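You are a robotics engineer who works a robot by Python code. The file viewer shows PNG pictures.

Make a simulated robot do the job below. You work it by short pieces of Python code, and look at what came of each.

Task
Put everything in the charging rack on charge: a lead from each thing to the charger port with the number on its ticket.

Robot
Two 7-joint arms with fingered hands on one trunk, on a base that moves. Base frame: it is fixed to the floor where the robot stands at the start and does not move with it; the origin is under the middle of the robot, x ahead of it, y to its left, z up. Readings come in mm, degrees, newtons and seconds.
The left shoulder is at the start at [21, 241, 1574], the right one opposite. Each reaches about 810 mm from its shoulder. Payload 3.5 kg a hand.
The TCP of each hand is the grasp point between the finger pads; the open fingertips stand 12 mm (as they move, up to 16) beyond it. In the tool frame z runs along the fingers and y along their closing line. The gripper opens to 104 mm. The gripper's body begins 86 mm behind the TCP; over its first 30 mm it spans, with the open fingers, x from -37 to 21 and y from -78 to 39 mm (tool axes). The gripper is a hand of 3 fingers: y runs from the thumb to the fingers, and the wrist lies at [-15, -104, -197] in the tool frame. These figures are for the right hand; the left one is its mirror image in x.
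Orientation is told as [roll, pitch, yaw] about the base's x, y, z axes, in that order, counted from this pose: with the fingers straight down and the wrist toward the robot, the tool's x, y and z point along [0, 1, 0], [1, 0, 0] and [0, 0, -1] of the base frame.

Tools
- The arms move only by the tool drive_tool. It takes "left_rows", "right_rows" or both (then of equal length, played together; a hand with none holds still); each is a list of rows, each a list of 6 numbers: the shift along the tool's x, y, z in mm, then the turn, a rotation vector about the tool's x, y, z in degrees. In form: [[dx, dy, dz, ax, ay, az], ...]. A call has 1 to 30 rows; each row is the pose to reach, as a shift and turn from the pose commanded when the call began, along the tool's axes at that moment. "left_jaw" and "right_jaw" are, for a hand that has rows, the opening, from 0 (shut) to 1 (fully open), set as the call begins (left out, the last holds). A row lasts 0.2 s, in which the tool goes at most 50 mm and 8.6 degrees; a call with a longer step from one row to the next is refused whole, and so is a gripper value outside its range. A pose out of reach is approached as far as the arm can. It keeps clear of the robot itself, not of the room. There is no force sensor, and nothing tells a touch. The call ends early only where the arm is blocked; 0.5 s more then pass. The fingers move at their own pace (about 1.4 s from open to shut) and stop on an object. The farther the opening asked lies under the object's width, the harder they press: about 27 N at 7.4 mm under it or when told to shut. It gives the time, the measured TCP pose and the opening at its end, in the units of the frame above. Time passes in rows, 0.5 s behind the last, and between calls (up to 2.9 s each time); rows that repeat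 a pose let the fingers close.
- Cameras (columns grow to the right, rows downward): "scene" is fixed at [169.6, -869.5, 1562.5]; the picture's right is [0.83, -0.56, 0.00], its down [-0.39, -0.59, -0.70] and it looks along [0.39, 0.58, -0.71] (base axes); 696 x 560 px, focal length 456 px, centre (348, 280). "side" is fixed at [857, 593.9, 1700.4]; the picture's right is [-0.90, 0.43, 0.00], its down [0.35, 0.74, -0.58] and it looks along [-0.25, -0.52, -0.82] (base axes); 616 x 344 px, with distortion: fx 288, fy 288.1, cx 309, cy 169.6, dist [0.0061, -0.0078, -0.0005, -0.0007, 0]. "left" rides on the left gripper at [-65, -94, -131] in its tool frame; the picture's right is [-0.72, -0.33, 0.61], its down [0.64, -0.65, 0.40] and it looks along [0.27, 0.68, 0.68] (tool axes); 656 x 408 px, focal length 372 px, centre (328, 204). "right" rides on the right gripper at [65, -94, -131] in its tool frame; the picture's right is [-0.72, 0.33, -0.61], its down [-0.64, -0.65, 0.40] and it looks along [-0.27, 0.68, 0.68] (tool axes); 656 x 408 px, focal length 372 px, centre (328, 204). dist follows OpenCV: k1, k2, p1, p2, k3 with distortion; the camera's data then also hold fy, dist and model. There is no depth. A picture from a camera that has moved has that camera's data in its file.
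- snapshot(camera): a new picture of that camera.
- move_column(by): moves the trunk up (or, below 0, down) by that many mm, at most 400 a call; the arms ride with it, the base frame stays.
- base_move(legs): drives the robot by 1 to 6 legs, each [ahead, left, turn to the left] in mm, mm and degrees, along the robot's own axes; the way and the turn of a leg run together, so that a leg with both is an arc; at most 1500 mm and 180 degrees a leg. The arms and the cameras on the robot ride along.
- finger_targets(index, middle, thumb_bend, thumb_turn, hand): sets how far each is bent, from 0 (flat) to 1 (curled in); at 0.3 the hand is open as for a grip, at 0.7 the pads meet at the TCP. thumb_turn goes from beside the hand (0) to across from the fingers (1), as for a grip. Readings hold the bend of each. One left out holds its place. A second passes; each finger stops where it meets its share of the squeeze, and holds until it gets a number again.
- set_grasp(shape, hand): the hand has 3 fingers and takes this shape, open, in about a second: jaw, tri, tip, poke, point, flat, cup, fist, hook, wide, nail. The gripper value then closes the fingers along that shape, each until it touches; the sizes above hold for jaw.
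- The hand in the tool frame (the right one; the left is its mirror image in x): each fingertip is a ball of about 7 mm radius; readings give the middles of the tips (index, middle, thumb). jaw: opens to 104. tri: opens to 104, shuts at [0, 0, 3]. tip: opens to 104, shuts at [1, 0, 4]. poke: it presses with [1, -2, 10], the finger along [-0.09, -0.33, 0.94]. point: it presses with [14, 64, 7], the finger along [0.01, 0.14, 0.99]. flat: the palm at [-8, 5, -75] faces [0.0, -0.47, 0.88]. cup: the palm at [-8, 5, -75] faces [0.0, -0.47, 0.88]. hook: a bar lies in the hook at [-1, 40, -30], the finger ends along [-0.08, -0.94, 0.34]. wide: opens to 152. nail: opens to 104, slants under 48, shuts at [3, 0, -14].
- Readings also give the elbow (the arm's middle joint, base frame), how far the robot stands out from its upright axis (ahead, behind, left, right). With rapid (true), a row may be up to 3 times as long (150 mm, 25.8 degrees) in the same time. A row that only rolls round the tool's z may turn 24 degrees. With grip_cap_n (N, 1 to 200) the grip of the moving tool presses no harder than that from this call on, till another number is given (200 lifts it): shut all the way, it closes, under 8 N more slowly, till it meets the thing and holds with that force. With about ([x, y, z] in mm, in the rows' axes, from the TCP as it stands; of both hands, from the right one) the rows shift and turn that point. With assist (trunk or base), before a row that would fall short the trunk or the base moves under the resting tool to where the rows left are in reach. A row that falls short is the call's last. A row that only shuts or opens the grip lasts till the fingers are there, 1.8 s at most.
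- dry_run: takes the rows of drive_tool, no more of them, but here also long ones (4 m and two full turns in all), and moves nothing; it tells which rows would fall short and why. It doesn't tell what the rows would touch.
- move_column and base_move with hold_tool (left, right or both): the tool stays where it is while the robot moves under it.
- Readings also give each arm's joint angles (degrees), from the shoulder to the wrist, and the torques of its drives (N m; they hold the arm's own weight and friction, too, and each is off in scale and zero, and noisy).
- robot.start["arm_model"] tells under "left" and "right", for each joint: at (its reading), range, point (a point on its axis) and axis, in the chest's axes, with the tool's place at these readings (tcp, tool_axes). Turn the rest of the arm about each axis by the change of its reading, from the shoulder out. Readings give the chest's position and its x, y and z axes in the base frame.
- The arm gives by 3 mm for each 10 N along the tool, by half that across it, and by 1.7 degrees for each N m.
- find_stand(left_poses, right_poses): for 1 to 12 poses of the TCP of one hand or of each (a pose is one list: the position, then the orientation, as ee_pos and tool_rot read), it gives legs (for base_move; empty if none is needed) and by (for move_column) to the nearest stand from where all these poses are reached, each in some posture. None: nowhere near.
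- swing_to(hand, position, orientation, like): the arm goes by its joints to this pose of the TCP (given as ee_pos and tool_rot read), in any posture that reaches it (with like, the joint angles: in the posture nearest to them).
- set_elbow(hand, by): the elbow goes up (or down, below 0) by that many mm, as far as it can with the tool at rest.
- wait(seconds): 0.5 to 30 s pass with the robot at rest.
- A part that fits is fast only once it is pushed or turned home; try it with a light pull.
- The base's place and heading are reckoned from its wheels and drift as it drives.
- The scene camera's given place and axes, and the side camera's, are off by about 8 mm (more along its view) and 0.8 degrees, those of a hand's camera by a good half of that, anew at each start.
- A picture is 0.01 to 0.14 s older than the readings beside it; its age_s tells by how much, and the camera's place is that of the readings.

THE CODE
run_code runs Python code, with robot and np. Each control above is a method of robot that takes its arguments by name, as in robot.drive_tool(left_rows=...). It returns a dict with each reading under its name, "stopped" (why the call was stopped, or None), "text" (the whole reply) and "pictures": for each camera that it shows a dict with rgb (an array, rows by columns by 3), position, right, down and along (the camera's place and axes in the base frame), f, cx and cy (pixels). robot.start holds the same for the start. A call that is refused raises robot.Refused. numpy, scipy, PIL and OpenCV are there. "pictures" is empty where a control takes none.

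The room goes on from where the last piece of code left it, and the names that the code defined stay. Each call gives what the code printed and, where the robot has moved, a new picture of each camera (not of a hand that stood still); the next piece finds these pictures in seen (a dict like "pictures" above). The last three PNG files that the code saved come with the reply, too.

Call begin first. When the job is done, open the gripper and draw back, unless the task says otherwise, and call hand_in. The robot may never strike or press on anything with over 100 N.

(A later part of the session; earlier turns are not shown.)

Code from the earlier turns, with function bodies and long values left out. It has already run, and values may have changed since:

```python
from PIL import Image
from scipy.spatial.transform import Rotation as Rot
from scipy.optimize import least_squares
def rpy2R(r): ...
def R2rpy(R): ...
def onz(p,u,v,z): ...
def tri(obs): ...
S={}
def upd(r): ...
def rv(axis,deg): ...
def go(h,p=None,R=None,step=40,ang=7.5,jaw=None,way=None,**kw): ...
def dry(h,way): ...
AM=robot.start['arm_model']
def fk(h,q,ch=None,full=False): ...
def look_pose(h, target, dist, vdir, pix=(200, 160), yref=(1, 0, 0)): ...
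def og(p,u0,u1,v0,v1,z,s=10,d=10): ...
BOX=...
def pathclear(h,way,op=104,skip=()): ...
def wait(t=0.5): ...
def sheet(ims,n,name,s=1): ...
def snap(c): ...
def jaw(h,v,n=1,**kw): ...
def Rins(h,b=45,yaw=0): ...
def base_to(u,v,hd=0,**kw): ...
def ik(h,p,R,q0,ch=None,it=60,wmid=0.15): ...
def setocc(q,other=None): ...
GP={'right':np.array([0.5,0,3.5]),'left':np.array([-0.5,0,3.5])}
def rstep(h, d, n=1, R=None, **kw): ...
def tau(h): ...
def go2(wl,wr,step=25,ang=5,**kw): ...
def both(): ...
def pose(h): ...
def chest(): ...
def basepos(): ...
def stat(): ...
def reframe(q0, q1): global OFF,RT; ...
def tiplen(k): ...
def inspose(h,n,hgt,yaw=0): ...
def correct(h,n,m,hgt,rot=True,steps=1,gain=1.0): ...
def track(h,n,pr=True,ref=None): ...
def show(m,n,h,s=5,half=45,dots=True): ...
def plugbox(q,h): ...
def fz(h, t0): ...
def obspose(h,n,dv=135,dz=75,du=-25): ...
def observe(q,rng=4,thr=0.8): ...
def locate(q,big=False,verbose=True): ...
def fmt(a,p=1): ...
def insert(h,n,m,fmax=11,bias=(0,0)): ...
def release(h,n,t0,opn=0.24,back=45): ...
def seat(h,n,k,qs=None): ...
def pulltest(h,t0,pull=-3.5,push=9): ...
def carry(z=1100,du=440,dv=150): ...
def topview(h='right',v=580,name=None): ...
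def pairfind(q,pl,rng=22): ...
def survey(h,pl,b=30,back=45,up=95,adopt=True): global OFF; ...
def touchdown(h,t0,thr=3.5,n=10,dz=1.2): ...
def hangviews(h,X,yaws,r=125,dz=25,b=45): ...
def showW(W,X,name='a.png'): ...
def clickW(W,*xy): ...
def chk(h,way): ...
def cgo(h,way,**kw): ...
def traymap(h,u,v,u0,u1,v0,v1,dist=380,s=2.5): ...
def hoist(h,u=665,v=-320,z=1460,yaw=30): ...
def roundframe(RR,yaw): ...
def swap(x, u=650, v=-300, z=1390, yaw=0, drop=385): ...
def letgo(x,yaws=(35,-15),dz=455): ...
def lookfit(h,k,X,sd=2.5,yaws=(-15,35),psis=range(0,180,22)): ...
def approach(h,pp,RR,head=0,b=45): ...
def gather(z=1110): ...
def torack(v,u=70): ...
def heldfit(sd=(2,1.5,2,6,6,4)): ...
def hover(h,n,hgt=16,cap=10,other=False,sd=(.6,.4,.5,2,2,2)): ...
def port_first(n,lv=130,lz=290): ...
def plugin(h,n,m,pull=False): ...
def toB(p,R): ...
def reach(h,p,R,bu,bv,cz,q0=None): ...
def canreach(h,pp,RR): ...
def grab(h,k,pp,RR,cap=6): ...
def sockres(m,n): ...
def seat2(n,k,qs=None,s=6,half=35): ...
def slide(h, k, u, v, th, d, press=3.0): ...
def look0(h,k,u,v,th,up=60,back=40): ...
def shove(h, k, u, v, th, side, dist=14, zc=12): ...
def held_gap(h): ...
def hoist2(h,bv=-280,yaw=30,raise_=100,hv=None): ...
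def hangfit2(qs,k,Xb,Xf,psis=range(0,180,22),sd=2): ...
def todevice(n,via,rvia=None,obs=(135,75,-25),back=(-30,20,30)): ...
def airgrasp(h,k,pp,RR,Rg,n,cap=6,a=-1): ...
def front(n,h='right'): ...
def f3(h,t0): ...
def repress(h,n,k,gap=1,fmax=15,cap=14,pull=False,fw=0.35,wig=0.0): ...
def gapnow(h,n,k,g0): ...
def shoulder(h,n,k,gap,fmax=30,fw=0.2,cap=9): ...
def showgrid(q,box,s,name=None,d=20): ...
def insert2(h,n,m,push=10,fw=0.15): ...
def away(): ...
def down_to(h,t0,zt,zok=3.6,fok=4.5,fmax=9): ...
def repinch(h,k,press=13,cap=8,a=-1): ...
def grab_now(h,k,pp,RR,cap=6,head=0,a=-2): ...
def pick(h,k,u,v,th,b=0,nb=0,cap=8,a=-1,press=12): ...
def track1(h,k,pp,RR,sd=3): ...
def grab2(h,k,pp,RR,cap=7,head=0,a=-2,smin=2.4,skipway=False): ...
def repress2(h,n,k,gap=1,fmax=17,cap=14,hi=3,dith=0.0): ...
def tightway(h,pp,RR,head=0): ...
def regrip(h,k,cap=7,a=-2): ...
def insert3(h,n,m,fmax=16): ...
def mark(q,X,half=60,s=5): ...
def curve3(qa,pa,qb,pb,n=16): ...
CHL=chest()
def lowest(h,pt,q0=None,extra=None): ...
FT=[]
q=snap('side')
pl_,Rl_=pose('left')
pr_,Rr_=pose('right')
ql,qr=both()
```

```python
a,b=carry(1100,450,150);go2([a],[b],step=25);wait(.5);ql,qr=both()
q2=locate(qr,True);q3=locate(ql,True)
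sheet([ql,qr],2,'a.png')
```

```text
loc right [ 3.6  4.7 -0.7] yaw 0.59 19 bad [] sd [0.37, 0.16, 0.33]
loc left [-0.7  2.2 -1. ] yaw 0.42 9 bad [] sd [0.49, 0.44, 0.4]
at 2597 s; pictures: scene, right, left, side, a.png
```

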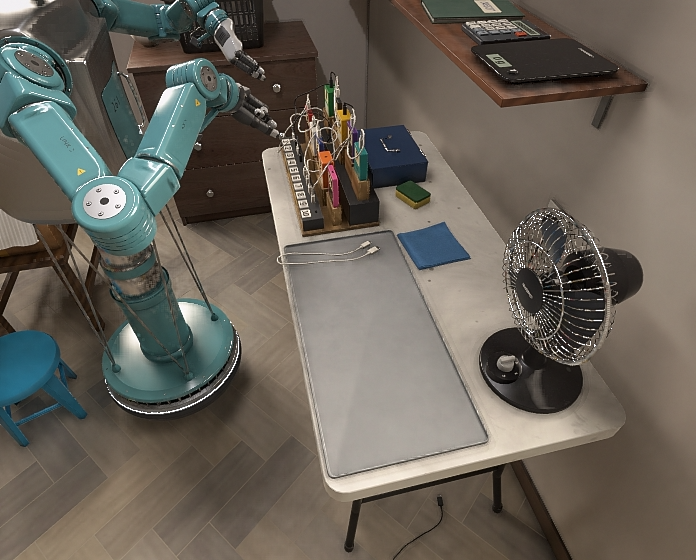

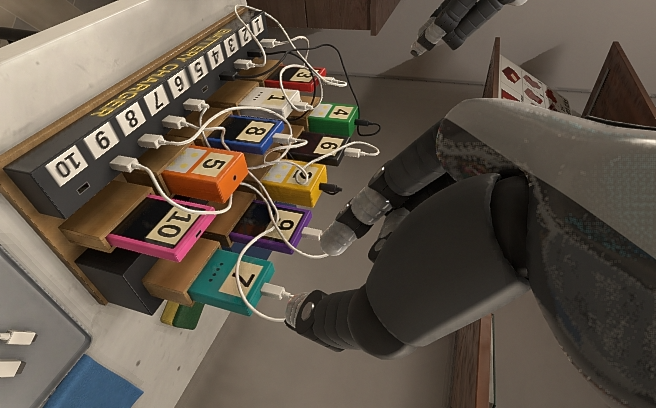

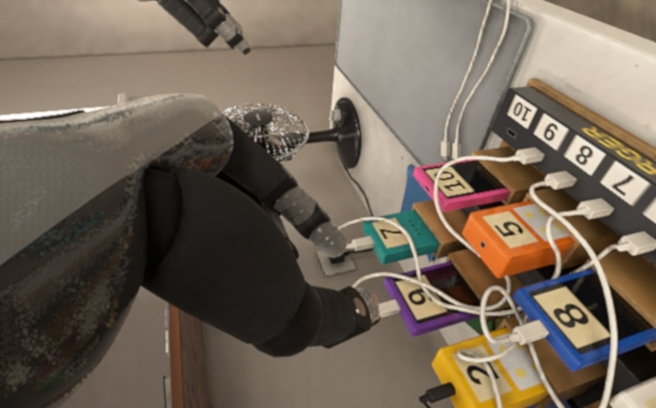

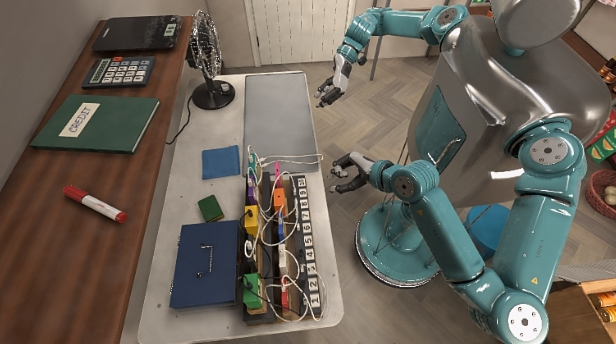

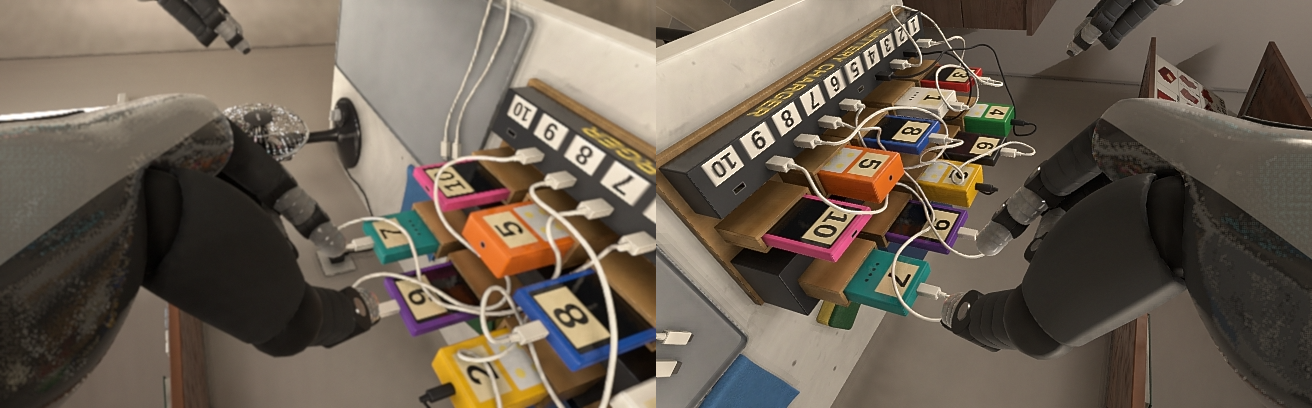

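```python
reframe(qr,q2);go('left',np.array([470,520,1200.]),Rins('left'));base_to(60,130);base_to(215,130);print(basepos(),S['stopped'],S['stands out'])
CL=np.array([895,118,747.]);V=[]
for vd,yr in (([0.6,0.25,-1],(1,0.6,0)),([0.8,0.75,-0.6],(0.2,1,0.3))):
    p,R=look_pose('right',CL,330,vd,(170,190),yr);print(p,R2rpy(R),dry('right',[(p,R)])[:120],pathclear('right',[(p,R)],26,()))
    cgo('right',[(p,R)],step=25);wait(.5);V.append(setocc(snap('right')))
og(V[0],780,1020,0,240,750,3.5,20).save('b.png');sheet(V,2,'a.png')
```

```text
(array([209.1, 128.5]), -0.38288088053256786) None [468.0, 240.0, 574.0, 562.0]
[855.3  27.7 910. ] [-9.1 -1.1 31.1] every row is in reach
right fingertips at the last pose, as now bent (base frame): [[781.0, -336.0, 907.0], [757.0, -339 (62.8, 'shelf')
[832.9   1.6 884.4] [-41.7 -17.9  79.9] every row is in reach
right fingertips at the last pose, as now bent (base frame): [[743.0, -338.0, 888.0], [700.0, -350 (69.6, 'fan')
at 2609 s; pictures: scene, right, left, side, b.png, a.png
```

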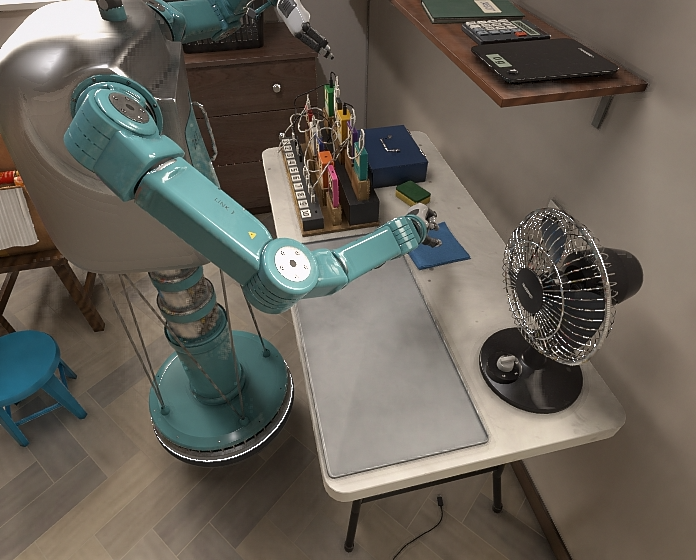

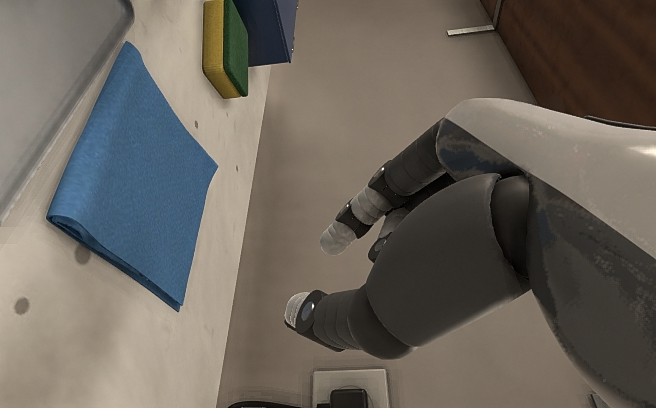

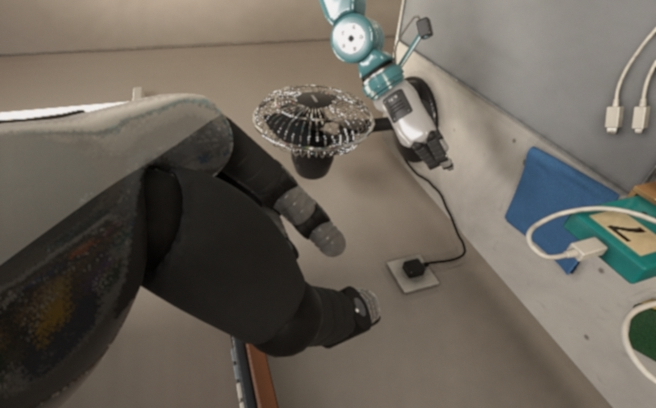

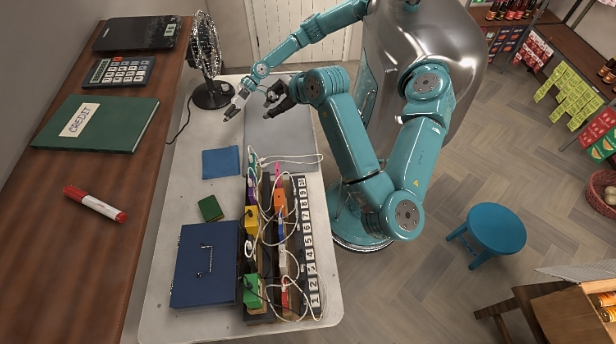

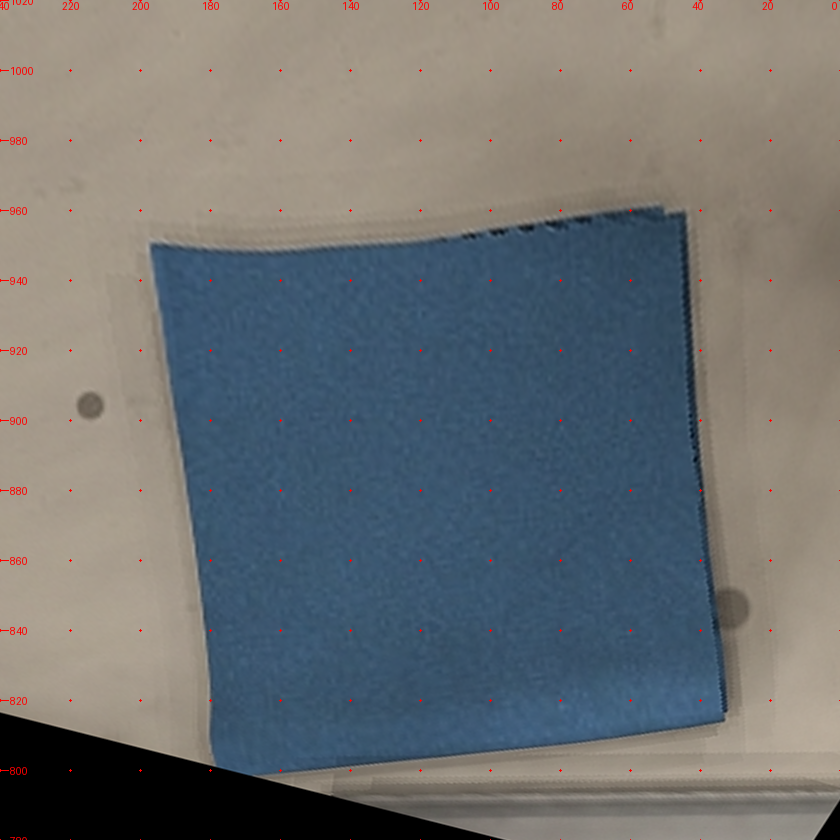

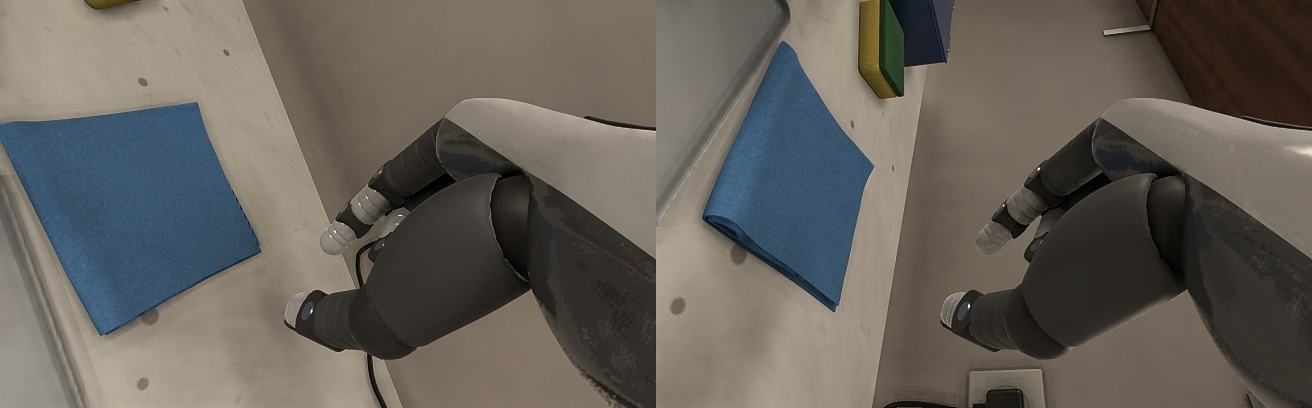

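```python
jaw('right',0,n=4,grip_cap_n=8)
Rt=rv([0,1,0],-28)@rpy2R([0,0,60]);print(R2rpy(Rt))
P_=np.array([835,12,765.])-Rt@GP['right']; cgo('right',[(P_+[0,0,50],Rt),(P_,Rt)],step=20,skip=('table',),margin=8); t0=tau('right')
down_to('right',t0,P_[2]-17,4,-6);zt=(pose('right')[0]+Rt@GP['right'])[2];print('tips z',zt);rstep('right',[0,0,2.5]);t0=tau('right');q0=snap('side');log=[];o=[snap('right')]
for i in range(12):
    rstep('right',[0,2,0]);f=f3('right',t0);log.append('%s %s'%(fmt(pose('right')[0]-P_),fmt(f,0)))
    if f[1]>6: break
print(' | '.join(log));o.append(snap('right'));rstep('right',[0,-8,25],3);q1=snap('side')
sheet(o,2,'a.png');sheet([Image.fromarray(q['rgb']).crop((180,120,260,200)).resize((480,480),Image.BICUBIC) for q in (q0,q1)],2,'b.png')
```

```text
[-24.7 -13.6  63. ]
down 14.6:0 14.4:-0 13.1:-0 10.8:0 10.0:-0 9.6:-0 9.1:0 6.3:0 4.9:0 5.0:0 2.1:0
tips z 750.1063962751306
[0.9 1.0 -11.5] [-1 -1 1] | [0.3 3.5 -12.4] [-1 -1 1] | [0.4 5.8 -12.8] [-1 -1 1] | [0.1 7.8 -12.3] [0 0 -1] | [0.1 8.9 -13.0] [1 -0 -0] | [1.4 10.5 -11.6] [-1 -1 2] | [0.2 12.9 -12.1] [-1 -2 2] | [1.1 13.8 -11.3] [-1 -1 1] | [0.2 16.8 -11.7] [-2 -2 3] | [-0.0 20.0 -13.1] [-3 -2 3] | [0.0 20.8 -12.6] [-3 -2 3] | [0.7 23.2 -13.0] [-2 -1 2]
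at 2627 s; pictures: scene, right, side, a.png, b.png
```

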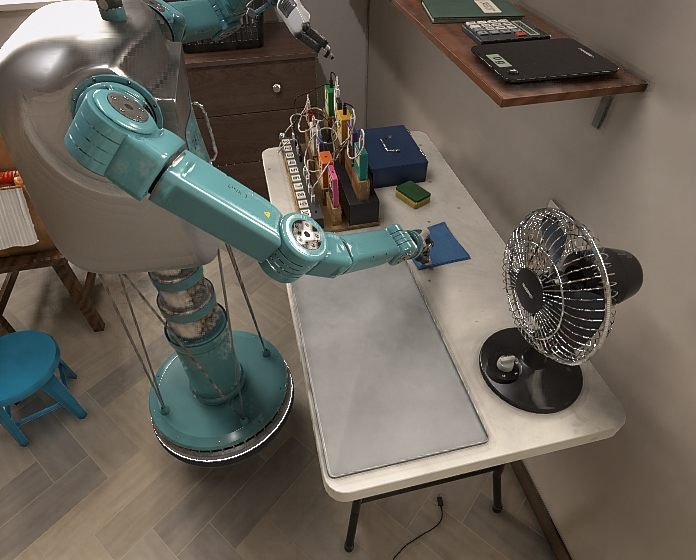

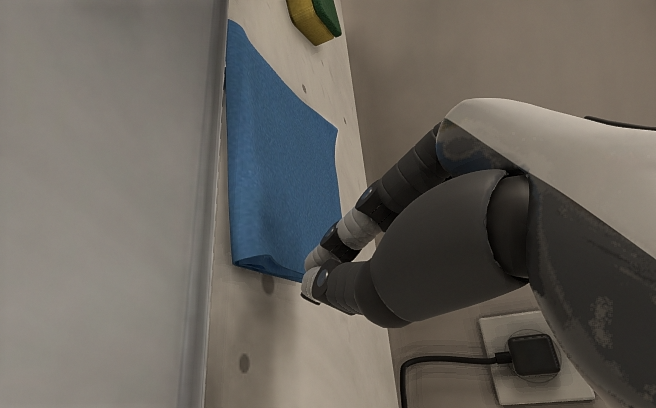

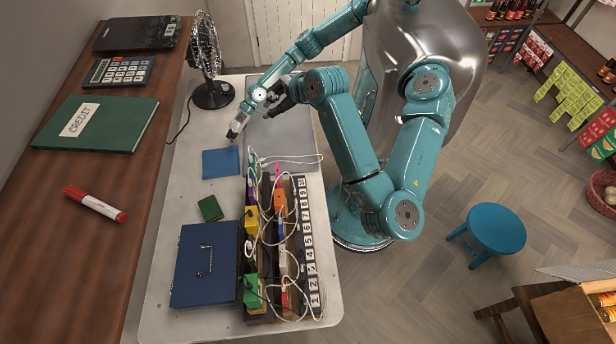

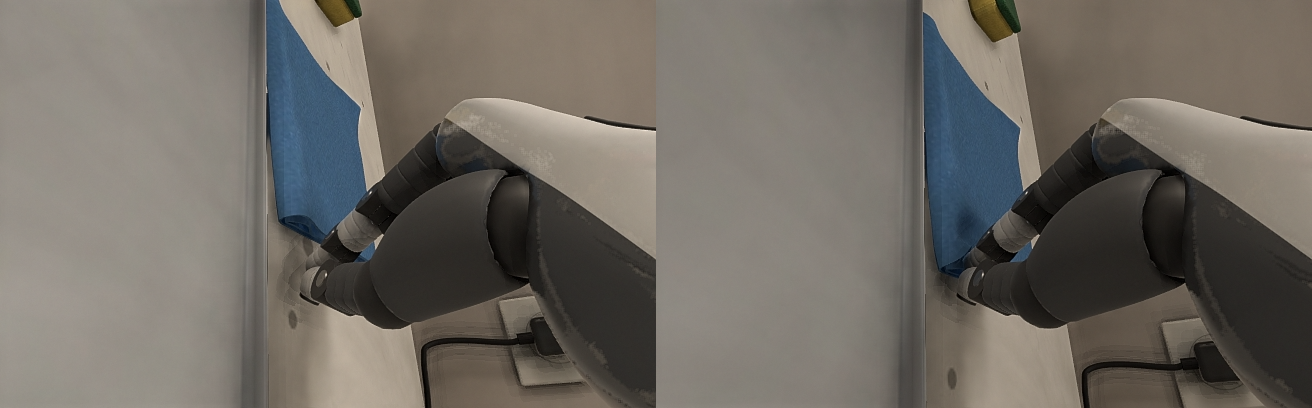

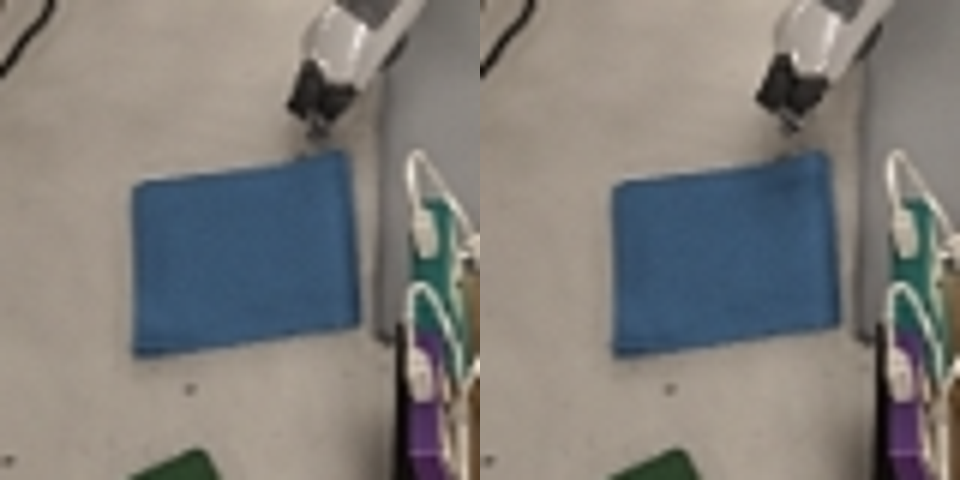

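```python
for nm,a,b in [('dot',(143,384),(22,305)),('dot2',(143,82),(196,124)),('far right',(261,251),(181,309)),('far left',(198,102),(218,167)),('near right',(104,333),(49,219))]:
    print(nm,tri([(V[0],*a),(V[1],*b)]))
sheet([Image.fromarray(V[1]['rgb']).crop((30,180,210,330)).resize((720,600),Image.BICUBIC),Image.fromarray(o[1]['rgb']).crop((250,200,370,320)).resize((600,600),Image.BICUBIC)],2,'a.png')
```

```text
dot (array([829.8,  -8. , 741.9]), [0.8, 0.8])
dot2 (array([908.9, 219.9, 741.3]), [0.9, 0.9])
far right (array([962.3,  45.8, 745.7]), [0.6, 0.6])
far left (array([946.9, 194.8, 754.9]), [0.3, 0.3])
near right (array([818.1,  33.8, 743.1]), [0.4, 0.4])
at 2627 s; pictures: a.png
```

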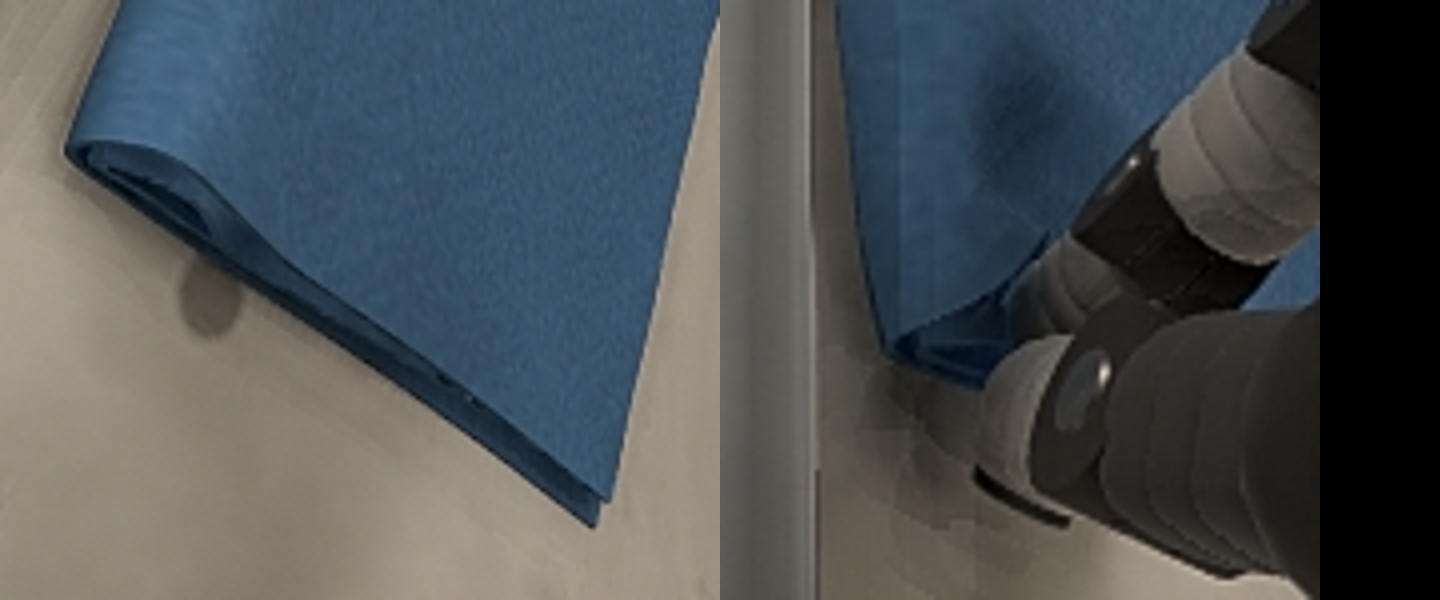

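```python
P_=np.array([850,75,765.])-Rt@GP['right'];cgo('right',[(P_+[0,0,10],Rt),(P_,Rt)],step=15,skip=('table',),margin=8);t0=tau('right');log=[]
for i in range(20):
    rstep('right',[0,0,-1.5]);f=fz('right',t0);z=(pose('right')[0]+Rt@GP['right'])[2];log.append('%.1f:%.0f'%(z,f))
    if f>4 or z<745: break
print(' '.join(log));o=[snap('right')];log=[]
for i in range(6):
    rstep('right',[0,-2.5,0]);f=f3('right',t0);log.append('%s %s'%(fmt(pose('right')[0]-P_),fmt(f,0)))
print(' | '.join(log));o.append(snap('right'));rstep('right',[0,0,15],2);rstep('right',[-20,-60,25],4);q1=snap('side')
sheet(o,2,'a.png');sheet([Image.fromarray(q['rgb']).crop((180,120,260,200)).resize((480,480),Image.BICUBIC) for q in (q0,q1)],2,'b.png')
```

```text
763.6:0 762.4:0 761.6:0 758.9:0 756.6:0 754.9:0 754.9:0 752.4:-0 751.8:1 751.8:1 750.0:3 750.0:3 749.6:3 749.0:5
[-1.7 -0.8 -16.1] [11 4 -4] | [-2.2 -3.4 -17.0] [8 5 -0] | [-3.7 -4.6 -17.6] [9 5 -1] | [-2.7 -8.6 -16.2] [8 5 -2] | [-3.0 -11.2 -17.4] [8 5 -1] | [-3.8 -13.7 -15.9] [8 5 -2]
at 2646 s; pictures: scene, right, side, a.png, b.png
```

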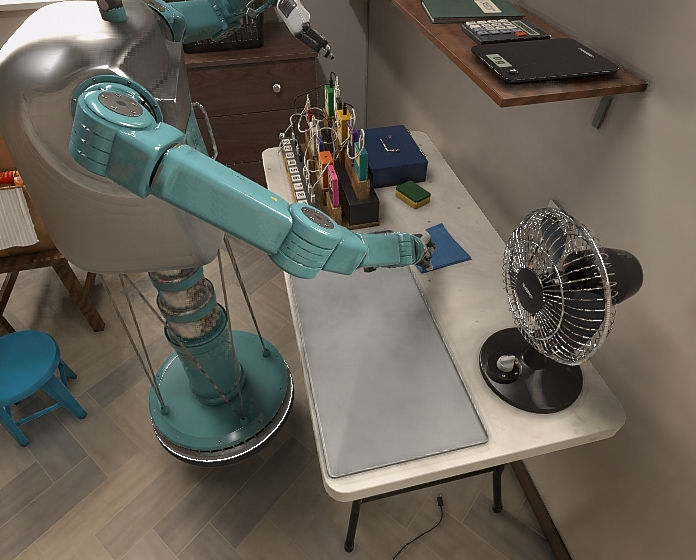

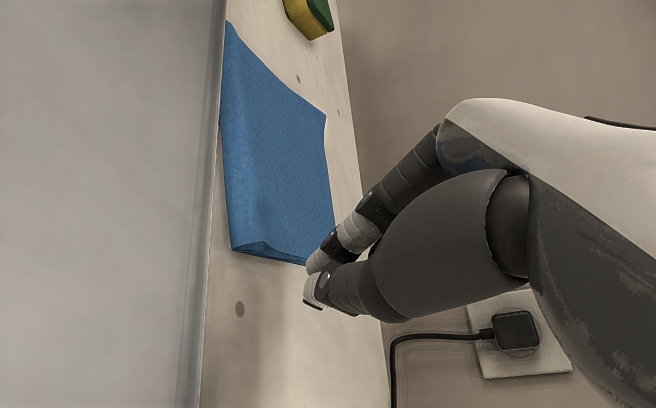

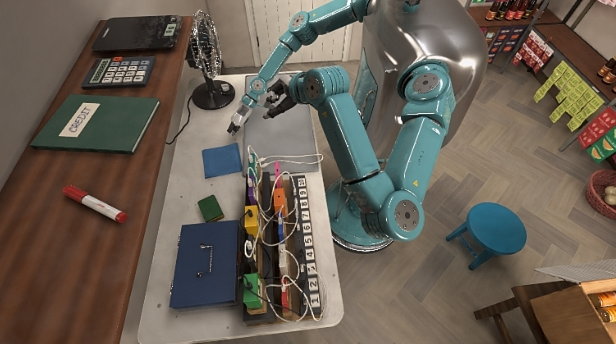

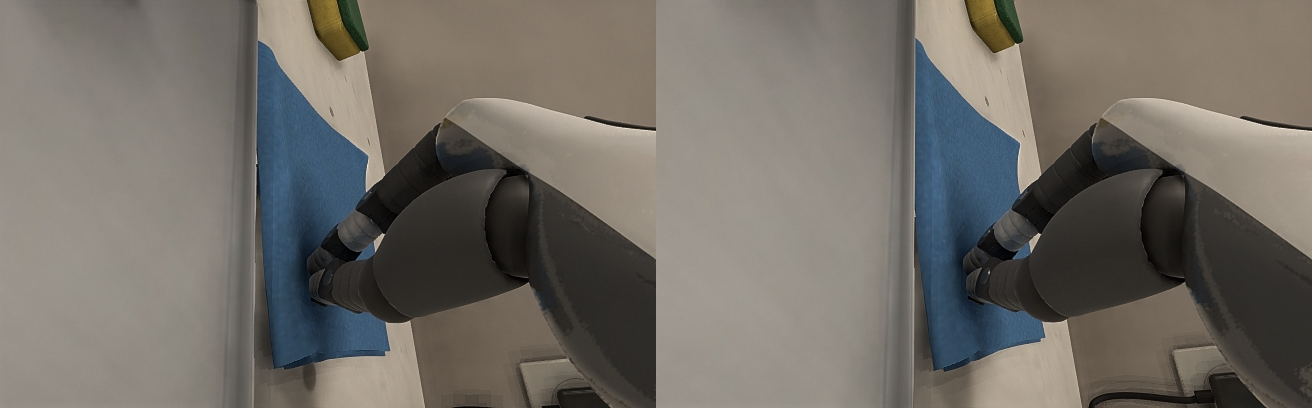

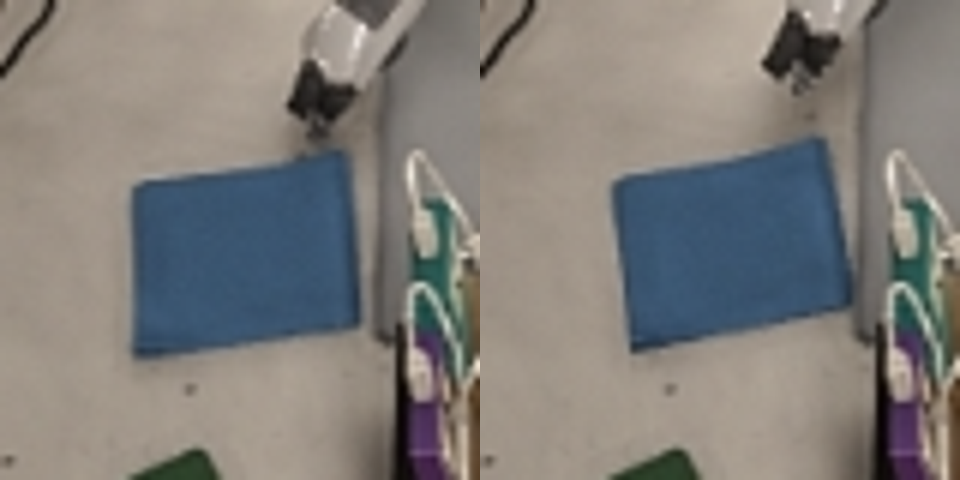

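```python
CLOTH0=dict(c=[(958,44),(950,197),(798,178),(814,33)]);SIDE0=q0
jaw('right',0.2,n=3,grip_cap_n=30)
cgo('right',[([740,-40,880],Rt),([640,-20,1100],Rins('right'))],step=25,skip=('table',));base_to(120,130);base_to(120,400)
upd(robot.move_column(by=230));print(S['stopped'],chest()[0],pose('left')[0],pose('right')[0],S['left_elbow'],basepos())
BOX[:]=[b for b in BOX if b[0]!='shelf']+[('shelf',[872,-100,1205],[1140,1100,1240]),('shelf2',[872,-100,1540],[1140,1100,1800]),('wall',[1130,-2000,0],[1400,2000,2500])]
BK=np.array([1000,370,1245.]);V=[]
for vd,yr in (([1,0.3,-0.62],(0,1,0.2)),([0.8,0.8,-0.45],(-0.5,1,0.1))):
    p,R=look_pose('right',BK,440,vd,(170,190),yr);print(p,R2rpy(R),dry('right',[(p,R)])[:120],pathclear('right',[(p,R)],26,()))
```

```text
None [ 119.3  400.5 1489.6] [ 549.9  582.3 1427. ] [ 545.3  252.3 1328.9] [642.3, 678.9, 1420.4] (array([117.5, 397.1]), -0.18288088053256857)
[ 802.8  303.8 1454.1] [-58.4   2.   70.8] every row is in reach
right fingertips at the last pose, as now bent (base frame): [[849.0, -58.0, 1452.0], [808.0, -45. (82.6, 'shelf2')
[ 830.6  202.8 1419.3] [-69.2   1.7 101.6] every row is in reach
right fingertips at the last pose, as now bent (base frame): [[823.0, -155.0, 1418.0], [775.0, -16 (106.3, 'shelf2')
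at 2662 s; pictures: scene, right, left, side
```

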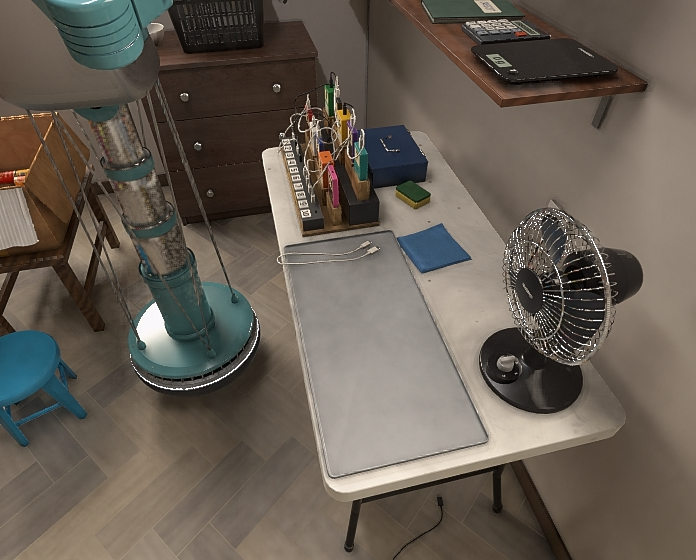

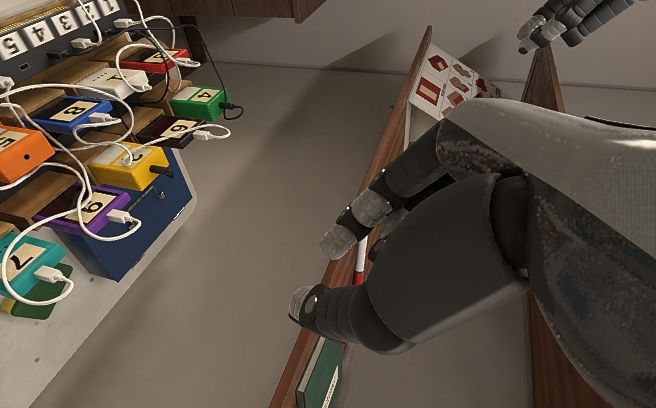

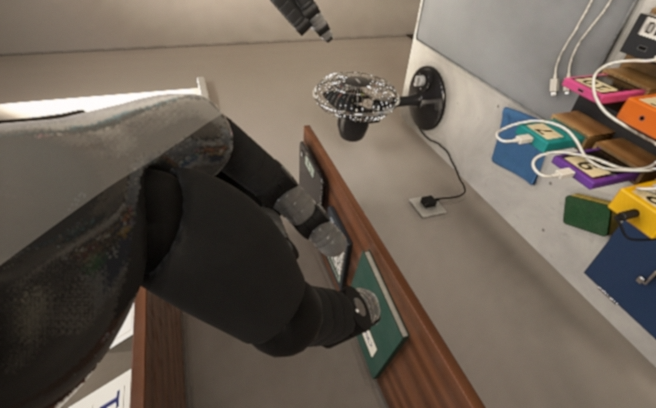

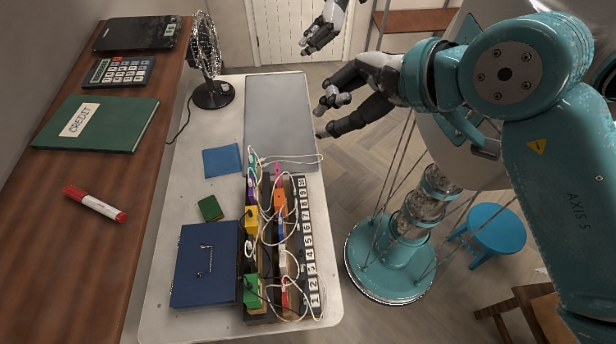

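```python
go('left',np.array([520,680,1400.]),Rins('left'))
for vd,yr in (([1,0.3,-0.62],(0,1,0.2)),([0.8,0.8,-0.45],(-0.5,1,0.1))):
    p,R=look_pose('right',BK,440,vd,(170,190),yr);cgo('right',[(p,R)],step=25);wait(.5);V.append(setocc(snap('right')))
sheet([Image.fromarray(q['rgb']).crop((0,0,400,408)).resize((800,816),Image.BICUBIC) for q in V],2,'a.png')
```

```text
go err right 3.5 0.3
at 2669 s; pictures: scene, right, left, side, a.png
```

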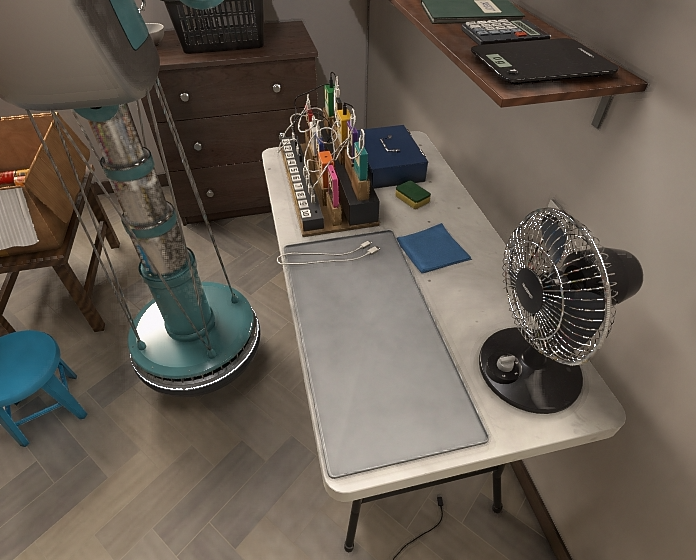

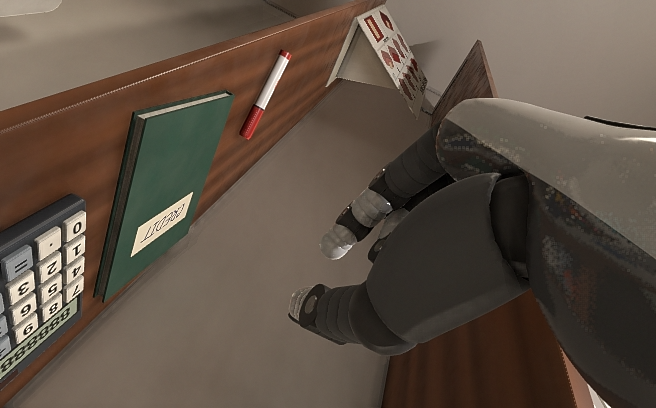

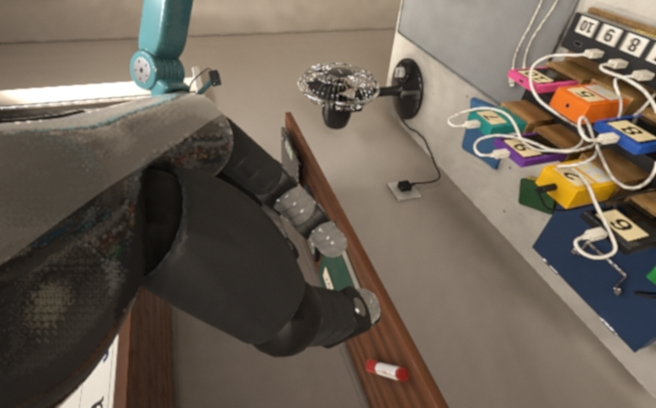

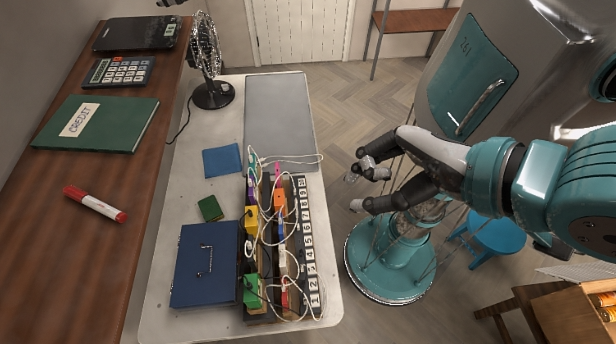

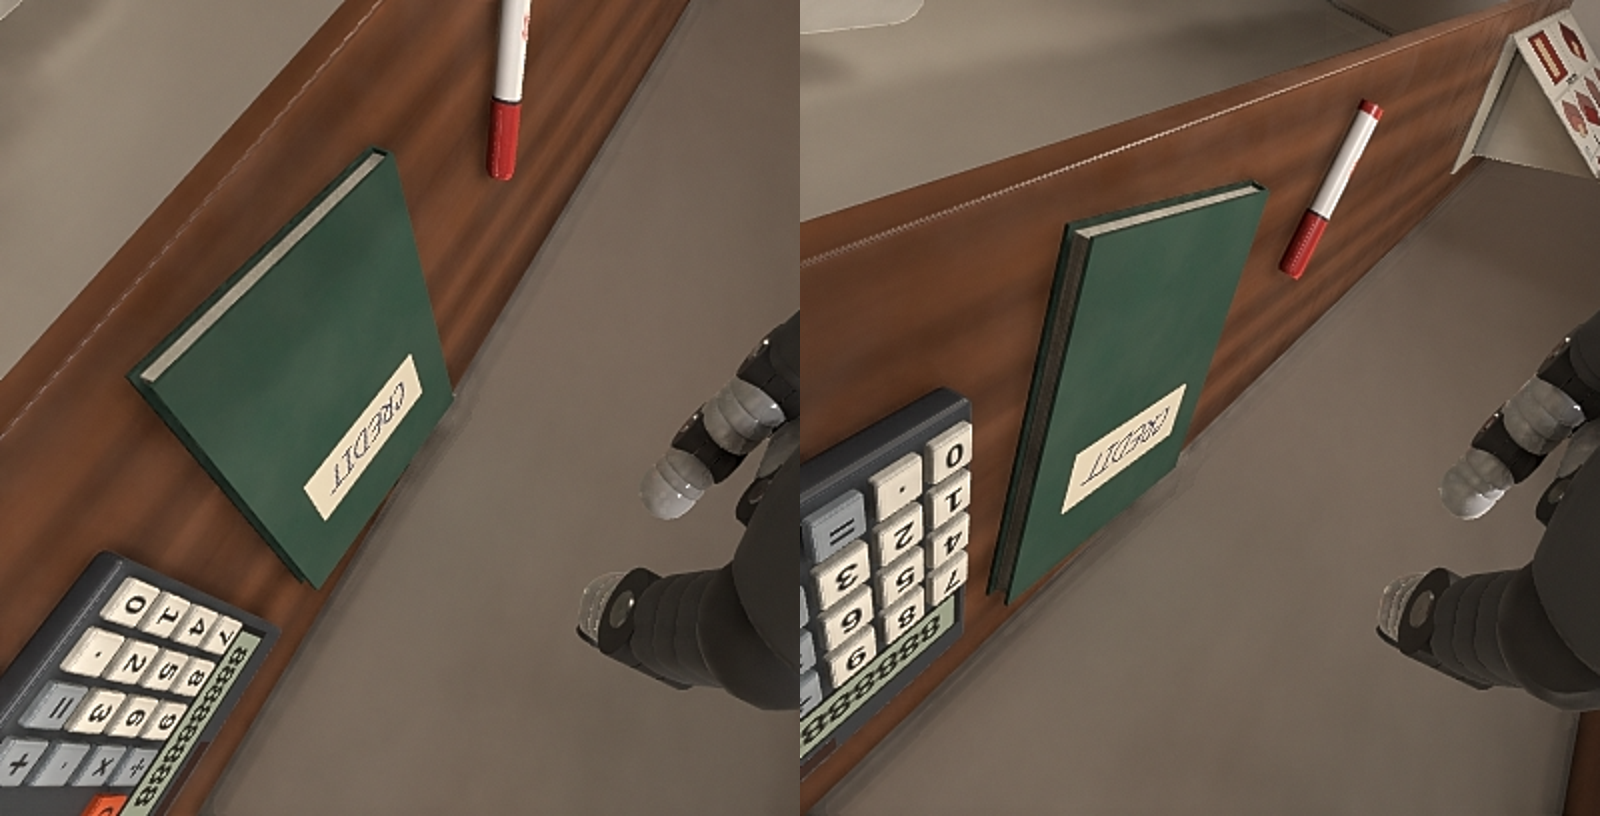

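```python
T={}
for nm,a,b in [('nr top',(146,383),(1090,238)),('nr bot',(127,375),(1066,224)),('nl top',(388,152),(1268,187)),('fr top',(319,589),(1008,604)),('fl top',(454,397),(1178,466)),('cap',(500,180),(1290,277))]:
    X_,e=tri([(V[0],a[0]/2,a[1]/2),(V[1],(b[0]-800)/2,b[1]/2)]);T[nm]=X_;print(nm,X_,e)
zs=T['nr bot'][2]
print([onz(V[0],x/2,y/2,zs).round() for x,y in [(5,432),(200,212),(380,10)]],[onz(V[1],(x-800)/2,y/2,zs).round() for x,y in [(810,263),(1100,150),(1400,45)]])
```

```text
nr top [ 886.5  308.5 1249. ] [1.0, 1.0]
nr bot [ 886.7  308.5 1239. ] [0.0, 0.0]
nl top [ 908.5  458.6 1251.5] [0.1, 0.1]
fr top [1094.6  274.9 1251.5] [0.1, 0.1]
fl top [1117.   428.2 1252.8] [1.1, 1.1]
cap [1004.3  536.1 1252.9] [0.4, 0.4]
[array([ 863.,  272., 1239.]), array([ 863.,  371., 1239.]), array([ 864.,  498., 1239.])] [array([ 864.,  210., 1239.]), array([ 859.,  324., 1239.]), array([ 856.,  659., 1239.])]
at 2669 s; pictures: none, as the robot has not moved
```

```python
BOOK0=dict(T);ZS=1239.5
pitch=np.degrees(np.arcsin(-CHL[1][2,0]));print(pitch)
CH0=(np.array([170.,0,908.6]),rv([0,1,0],pitch))
def Rplate(h,al,pit=0,yaw=0):
    # robot axes; plate hangs along tool z; al: its top leans outward; pit: tool z leans ahead
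    s=1 if h=='right' else -1
    return rv([0,0,1],yaw)@rv([1,0,0],s*al)@Rins(h,90-pit)
def wristd(h,x,y,ell,al,pit=0):
    R=Rplate(h,al,pit);p=np.array([x,y,0.])-R[:,2]*ell;s=1 if h=='right' else -1
    best=None
    for q0 in ([35,0,-60,30,60,0,30],[35,0,0,30,0,0,30],[35,10,-90,30,90,0,0],[35,10,-30,30,-30,0,60]):
        q,e,mg,el=ik(h,p,R,q0,CH0,it=80)
        if best is None or (e<1,mg)>(best[1]<1,best[2]): best=(q,e,mg,el)
    return best
for y in (0,-40,-80):
    for ell,al in ((130,0),(130,10),(130,20),(150,10),(185,10),(185,20)):
        q,e,mg,el=wristd('right',320,y,ell,al);print('R',y,ell,al,round(e,1),round(mg),q.round().astype(int),el.round())
for y in (0,-40,-80):
    for ell,al in ((185,0),(185,10),(185,20)):
        q,e,mg,el=wristd('left',320,y,ell,al);print('L',y,ell,al,round(e,1),round(mg),q.round().astype(int),el.round())
```

```text
28.079744646434968
R 0 130 0 68.6 14 [ 34  -9 -47  19 -86  24  50] [ 236. -171.  608.]
R 0 130 10 80.1 23 [ 30   0 -50  27 -69  34  38] [ 218. -217.  599.]
R 0 130 20 75.7 21 [  50    5 -126   23   31   44   10] [ 283. -241.  612.]
R 0 150 10 37.6 20 [ 33  -2 -41  22 -77  37  38] [ 236. -211.  601.]
R 0 185 10 0.0 35 [ 41  12 -83  40 -38  24  42] [ 259. -274.  607.]
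R 0 185 20 14.5 20 [ 43   9 -91  22  -9  45  19] [ 262. -261.  606.]
R -40 130 0 47.1 19 [ 34  -4 -47  21 -84  27  49] [ 236. -200.  603.]
R -40 130 10 55.2 28 [ 31   6 -53  30 -63  34  38] [ 221. -247.  598.]
R -40 130 20 75.2 20 [ 35   9 -64  22 -37  48  22] [ 235. -263.  601.]
R -40 150 10 27.0 20 [ 34   3 -43  22 -72  40  35] [ 239. -235.  601.]
R -40 185 10 0.0 40 [ 45  17 -96  42 -16  24  30] [ 273. -302.  615.]
R -40 185 20 15.0 20 [ 43  13 -92  22  -8  49  18] [ 262. -282.  608.]
R -80 130 0 31.2 20 [ 34   1 -46  22 -82  31  45] [ 239. -225.  601.]
R -80 130 10 47.4 8 [ 37   1 -39  10 -65  45  23] [ 255. -229.  604.]
R -80 130 20 73.0 20 [ 36  13 -67  22 -32  51  21] [ 238. -284.  604.]
R -80 150 10 16.9 24 [ 43  13 -94  26 -10  35  22] [ 264. -279.  608.]
R -80 185 10 0.0 41 [ 45  21 -96  43 -14  28  27] [ 271. -324.  620.]
R -80 185 20 23.9 28 [ 37  20 -70  30 -32  49  24] [ 243. -317.  611.]
L 0 185 0 0.0 29 [  54    6 -115   47  -36    3   69] [307. 248. 621.]
L 0 185 10 0.0 35 [ 41  12 -83  40 -38  24  42] [259. 273. 607.]
L 0 185 20 14.7 20 [ 43   9 -92  22  -9  45  19] [263. 261. 606.]
L -40 185 0 0.0 22 [  53   -1 -116   39  -39    4   74] [301. 208. 620.]
L -40 185 10 0.0 28 [ 45   5 -96  34 -19  21  34] [273. 238. 609.]
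L -40 185 20 14.4 6 [  43   -1 -100    8    0   49   18] [261. 206. 607.]
L -80 185 0 0.0 12 [ 46 -11 -98  24 -62  12  79] [272. 157. 621.]
L -80 185 10 0.0 18 [ 43  -5 -91  21 -25  24  35] [266. 185. 612.]
L -80 185 20 34.9 20 [ 33  -3 -42  22 -68  44  32] [236. 205. 602.]
at 2669 s; pictures: none, as the robot has not moved
```

```python
def minell(h,x,y,R,emin=14):
    lo,hi=np.array(AM[h]['range'],float).T;lo=lo+6;hi=hi-6;lo[3]=emin;best=None
    for q0 in ([35,0,-60,25,60,0,30],[35,0,0,25,0,0,30],[40,10,-95,25,0,20,30],[35,5,-40,25,-70,30,45],[35,0,60,25,-60,0,30]):
        def res(v):
            p,Rr=fk(h,v[:7],CH0);return np.r_[(p+R[:,2]*v[7]-[x,y,0]),300*Rot.from_matrix(R.T@Rr).as_rotvec(),0.25*np.sqrt(max(v[7]+100,1))]
        r=least_squares(res,np.r_[q0,180],bounds=(np.r_[lo,-90],np.r_[hi,400]))
        if np.linalg.norm(r.fun[:6])<1.5 and (best is None or r.x[7]<best[7]): best=r.x
    return best
for x in (320,):
  for y in (0,-60,-120):
    print('R',x,y,[(al,(lambda b:None if b is None else int(b[7]))(minell('right',x,y,Rplate('right',al)))) for al in (-10,0,10,20)],
          'rev',[(al,(lambda b:None if b is None else int(b[7]))(minell('right',x,y,Rplate('right',al)@rv([0,0,1],180)))) for al in (10,20,30)])
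  for y in (-60,-120):
    print('L',x,y,[(al,(lambda b:None if b is None else int(b[7]))(minell('left',x,y,Rplate('left',al)))) for al in (-10,0,10,20)])
```

```text
R 320 0 [(-10, 162), (0, 154), (10, 166), (20, 197)] rev [(10, 193), (20, 159), (30, 147)]
R 320 -60 [(-10, 141), (0, 143), (10, 161), (20, 200)] rev [(10, 162), (20, 139), (30, 132)]
R 320 -120 [(-10, 129), (0, 138), (10, 163), (20, 210)] rev [(10, 142), (20, 125), (30, 124)]
L 320 -60 [(-10, 195), (0, 173), (10, 177), (20, 201)]
L 320 -120 [(-10, 265), (0, 201), (10, 195), (20, 212)]
at 2669 s; pictures: none, as the robot has not moved
```

```python
jaw('right',0,n=4,grip_cap_n=15);Rb=Rins('right',40)
P_=np.array([930,378,1275.])-Rb@GP['right'];print(dry('right',[(P_+[-80,0,40],Rb),(P_,Rb),(P_-[0,0,22],Rb)])[:250]);print(pathclear('right',[(P_+[-80,0,40],Rb),(P_,Rb),(P_-[0,0,18],Rb)],0,()))
```

```text
right hand would fall short: row 2, 3 (row 2: the arm is stretched; short by 86.0 mm and 0.0 degrees; no clear posture reaches the last pose from here; it does with the base 200.0 mm ahead and 0.0 to the left; with assist the robot looks for a place 
(8.6, 'shelf')
at 2671 s; pictures: scene, right, side
```

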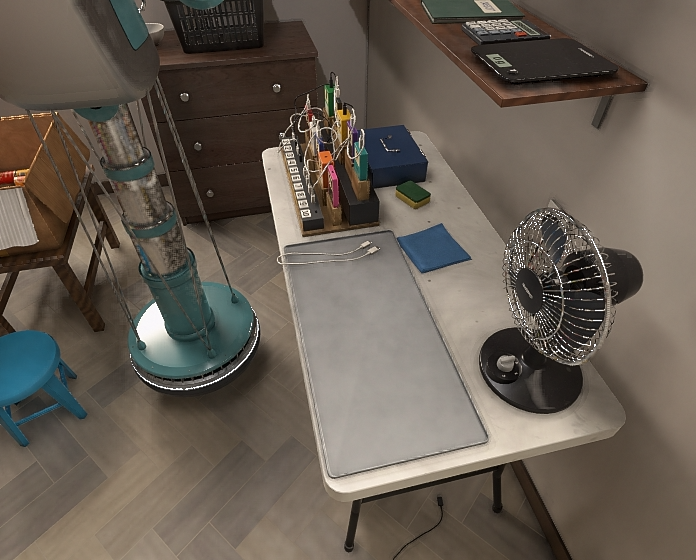

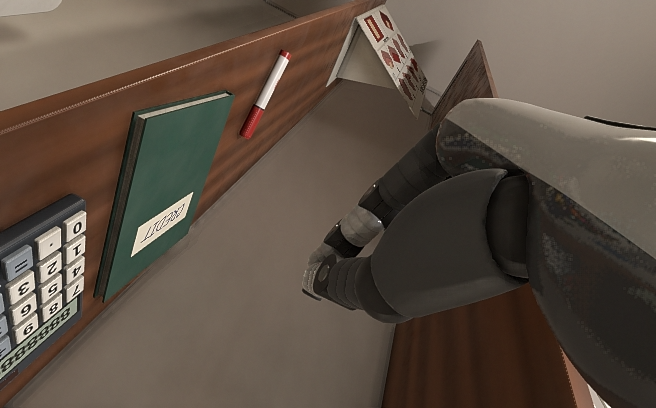

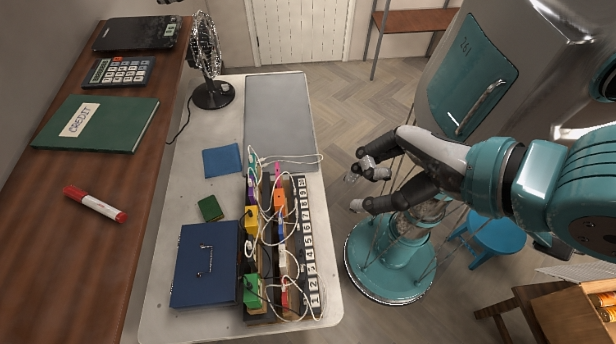

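```python
cgo('right',[([680,260,1380],Rb)],step=25);base_to(250,480);print(basepos(),S['stopped'],pose('left')[0],pose('right')[0])
cgo('right',[(P_+[-60,0,40],Rb),(P_,Rb)],step=20,margin=8);t0=tau('right');log=[];q0=snap('side')
for i in range(20):
    rstep('right',[0,0,-1.5]);f=fz('right',t0);z=(pose('right')[0]+Rb@GP['right'])[2];log.append('%.1f:%.0f'%(z,f))
    if f>5 or z<1253: break
print(' '.join(log));o=[snap('right')];log=[]
for i in range(6):
    rstep('right',[-2.5,0,0]);f=f3('right',t0);log.append('%s %s'%(fmt(pose('right')[0]-P_),fmt(f,0)))
print(' | '.join(log));o.append(snap('right'));q1=snap('side')
sheet(o,2,'a.png');sheet([Image.fromarray(q['rgb']).crop((20,60,200,180)).resize((720,480),Image.BICUBIC) for q in (q0,q1)],2,'b.png')
```

```text
(array([246.2, 483.2]), 0.5171191194674307) None [ 652.8  762.7 1399.7] [ 815.2  347.9 1380.6]
go err right 3.2 0.2
1275.6:-0 1273.4:0 1271.2:0 1271.1:0 1267.9:-0 1267.4:-0 1265.5:-0 1264.2:0 1262.9:0 1260.5:1 1260.4:4 1260.3:5
[-2.3 -2.9 -14.8] [6 2 5] | [-4.1 -3.0 -13.7] [6 2 5] | [-7.8 -3.4 -14.5] [6 2 5] | [-11.1 -3.1 -14.8] [7 2 5] | [-12.6 -1.8 -14.5] [8 3 5] | [-16.0 -2.3 -14.5] [7 3 5]
at 2687 s; pictures: scene, right, left, side, a.png, b.png
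```

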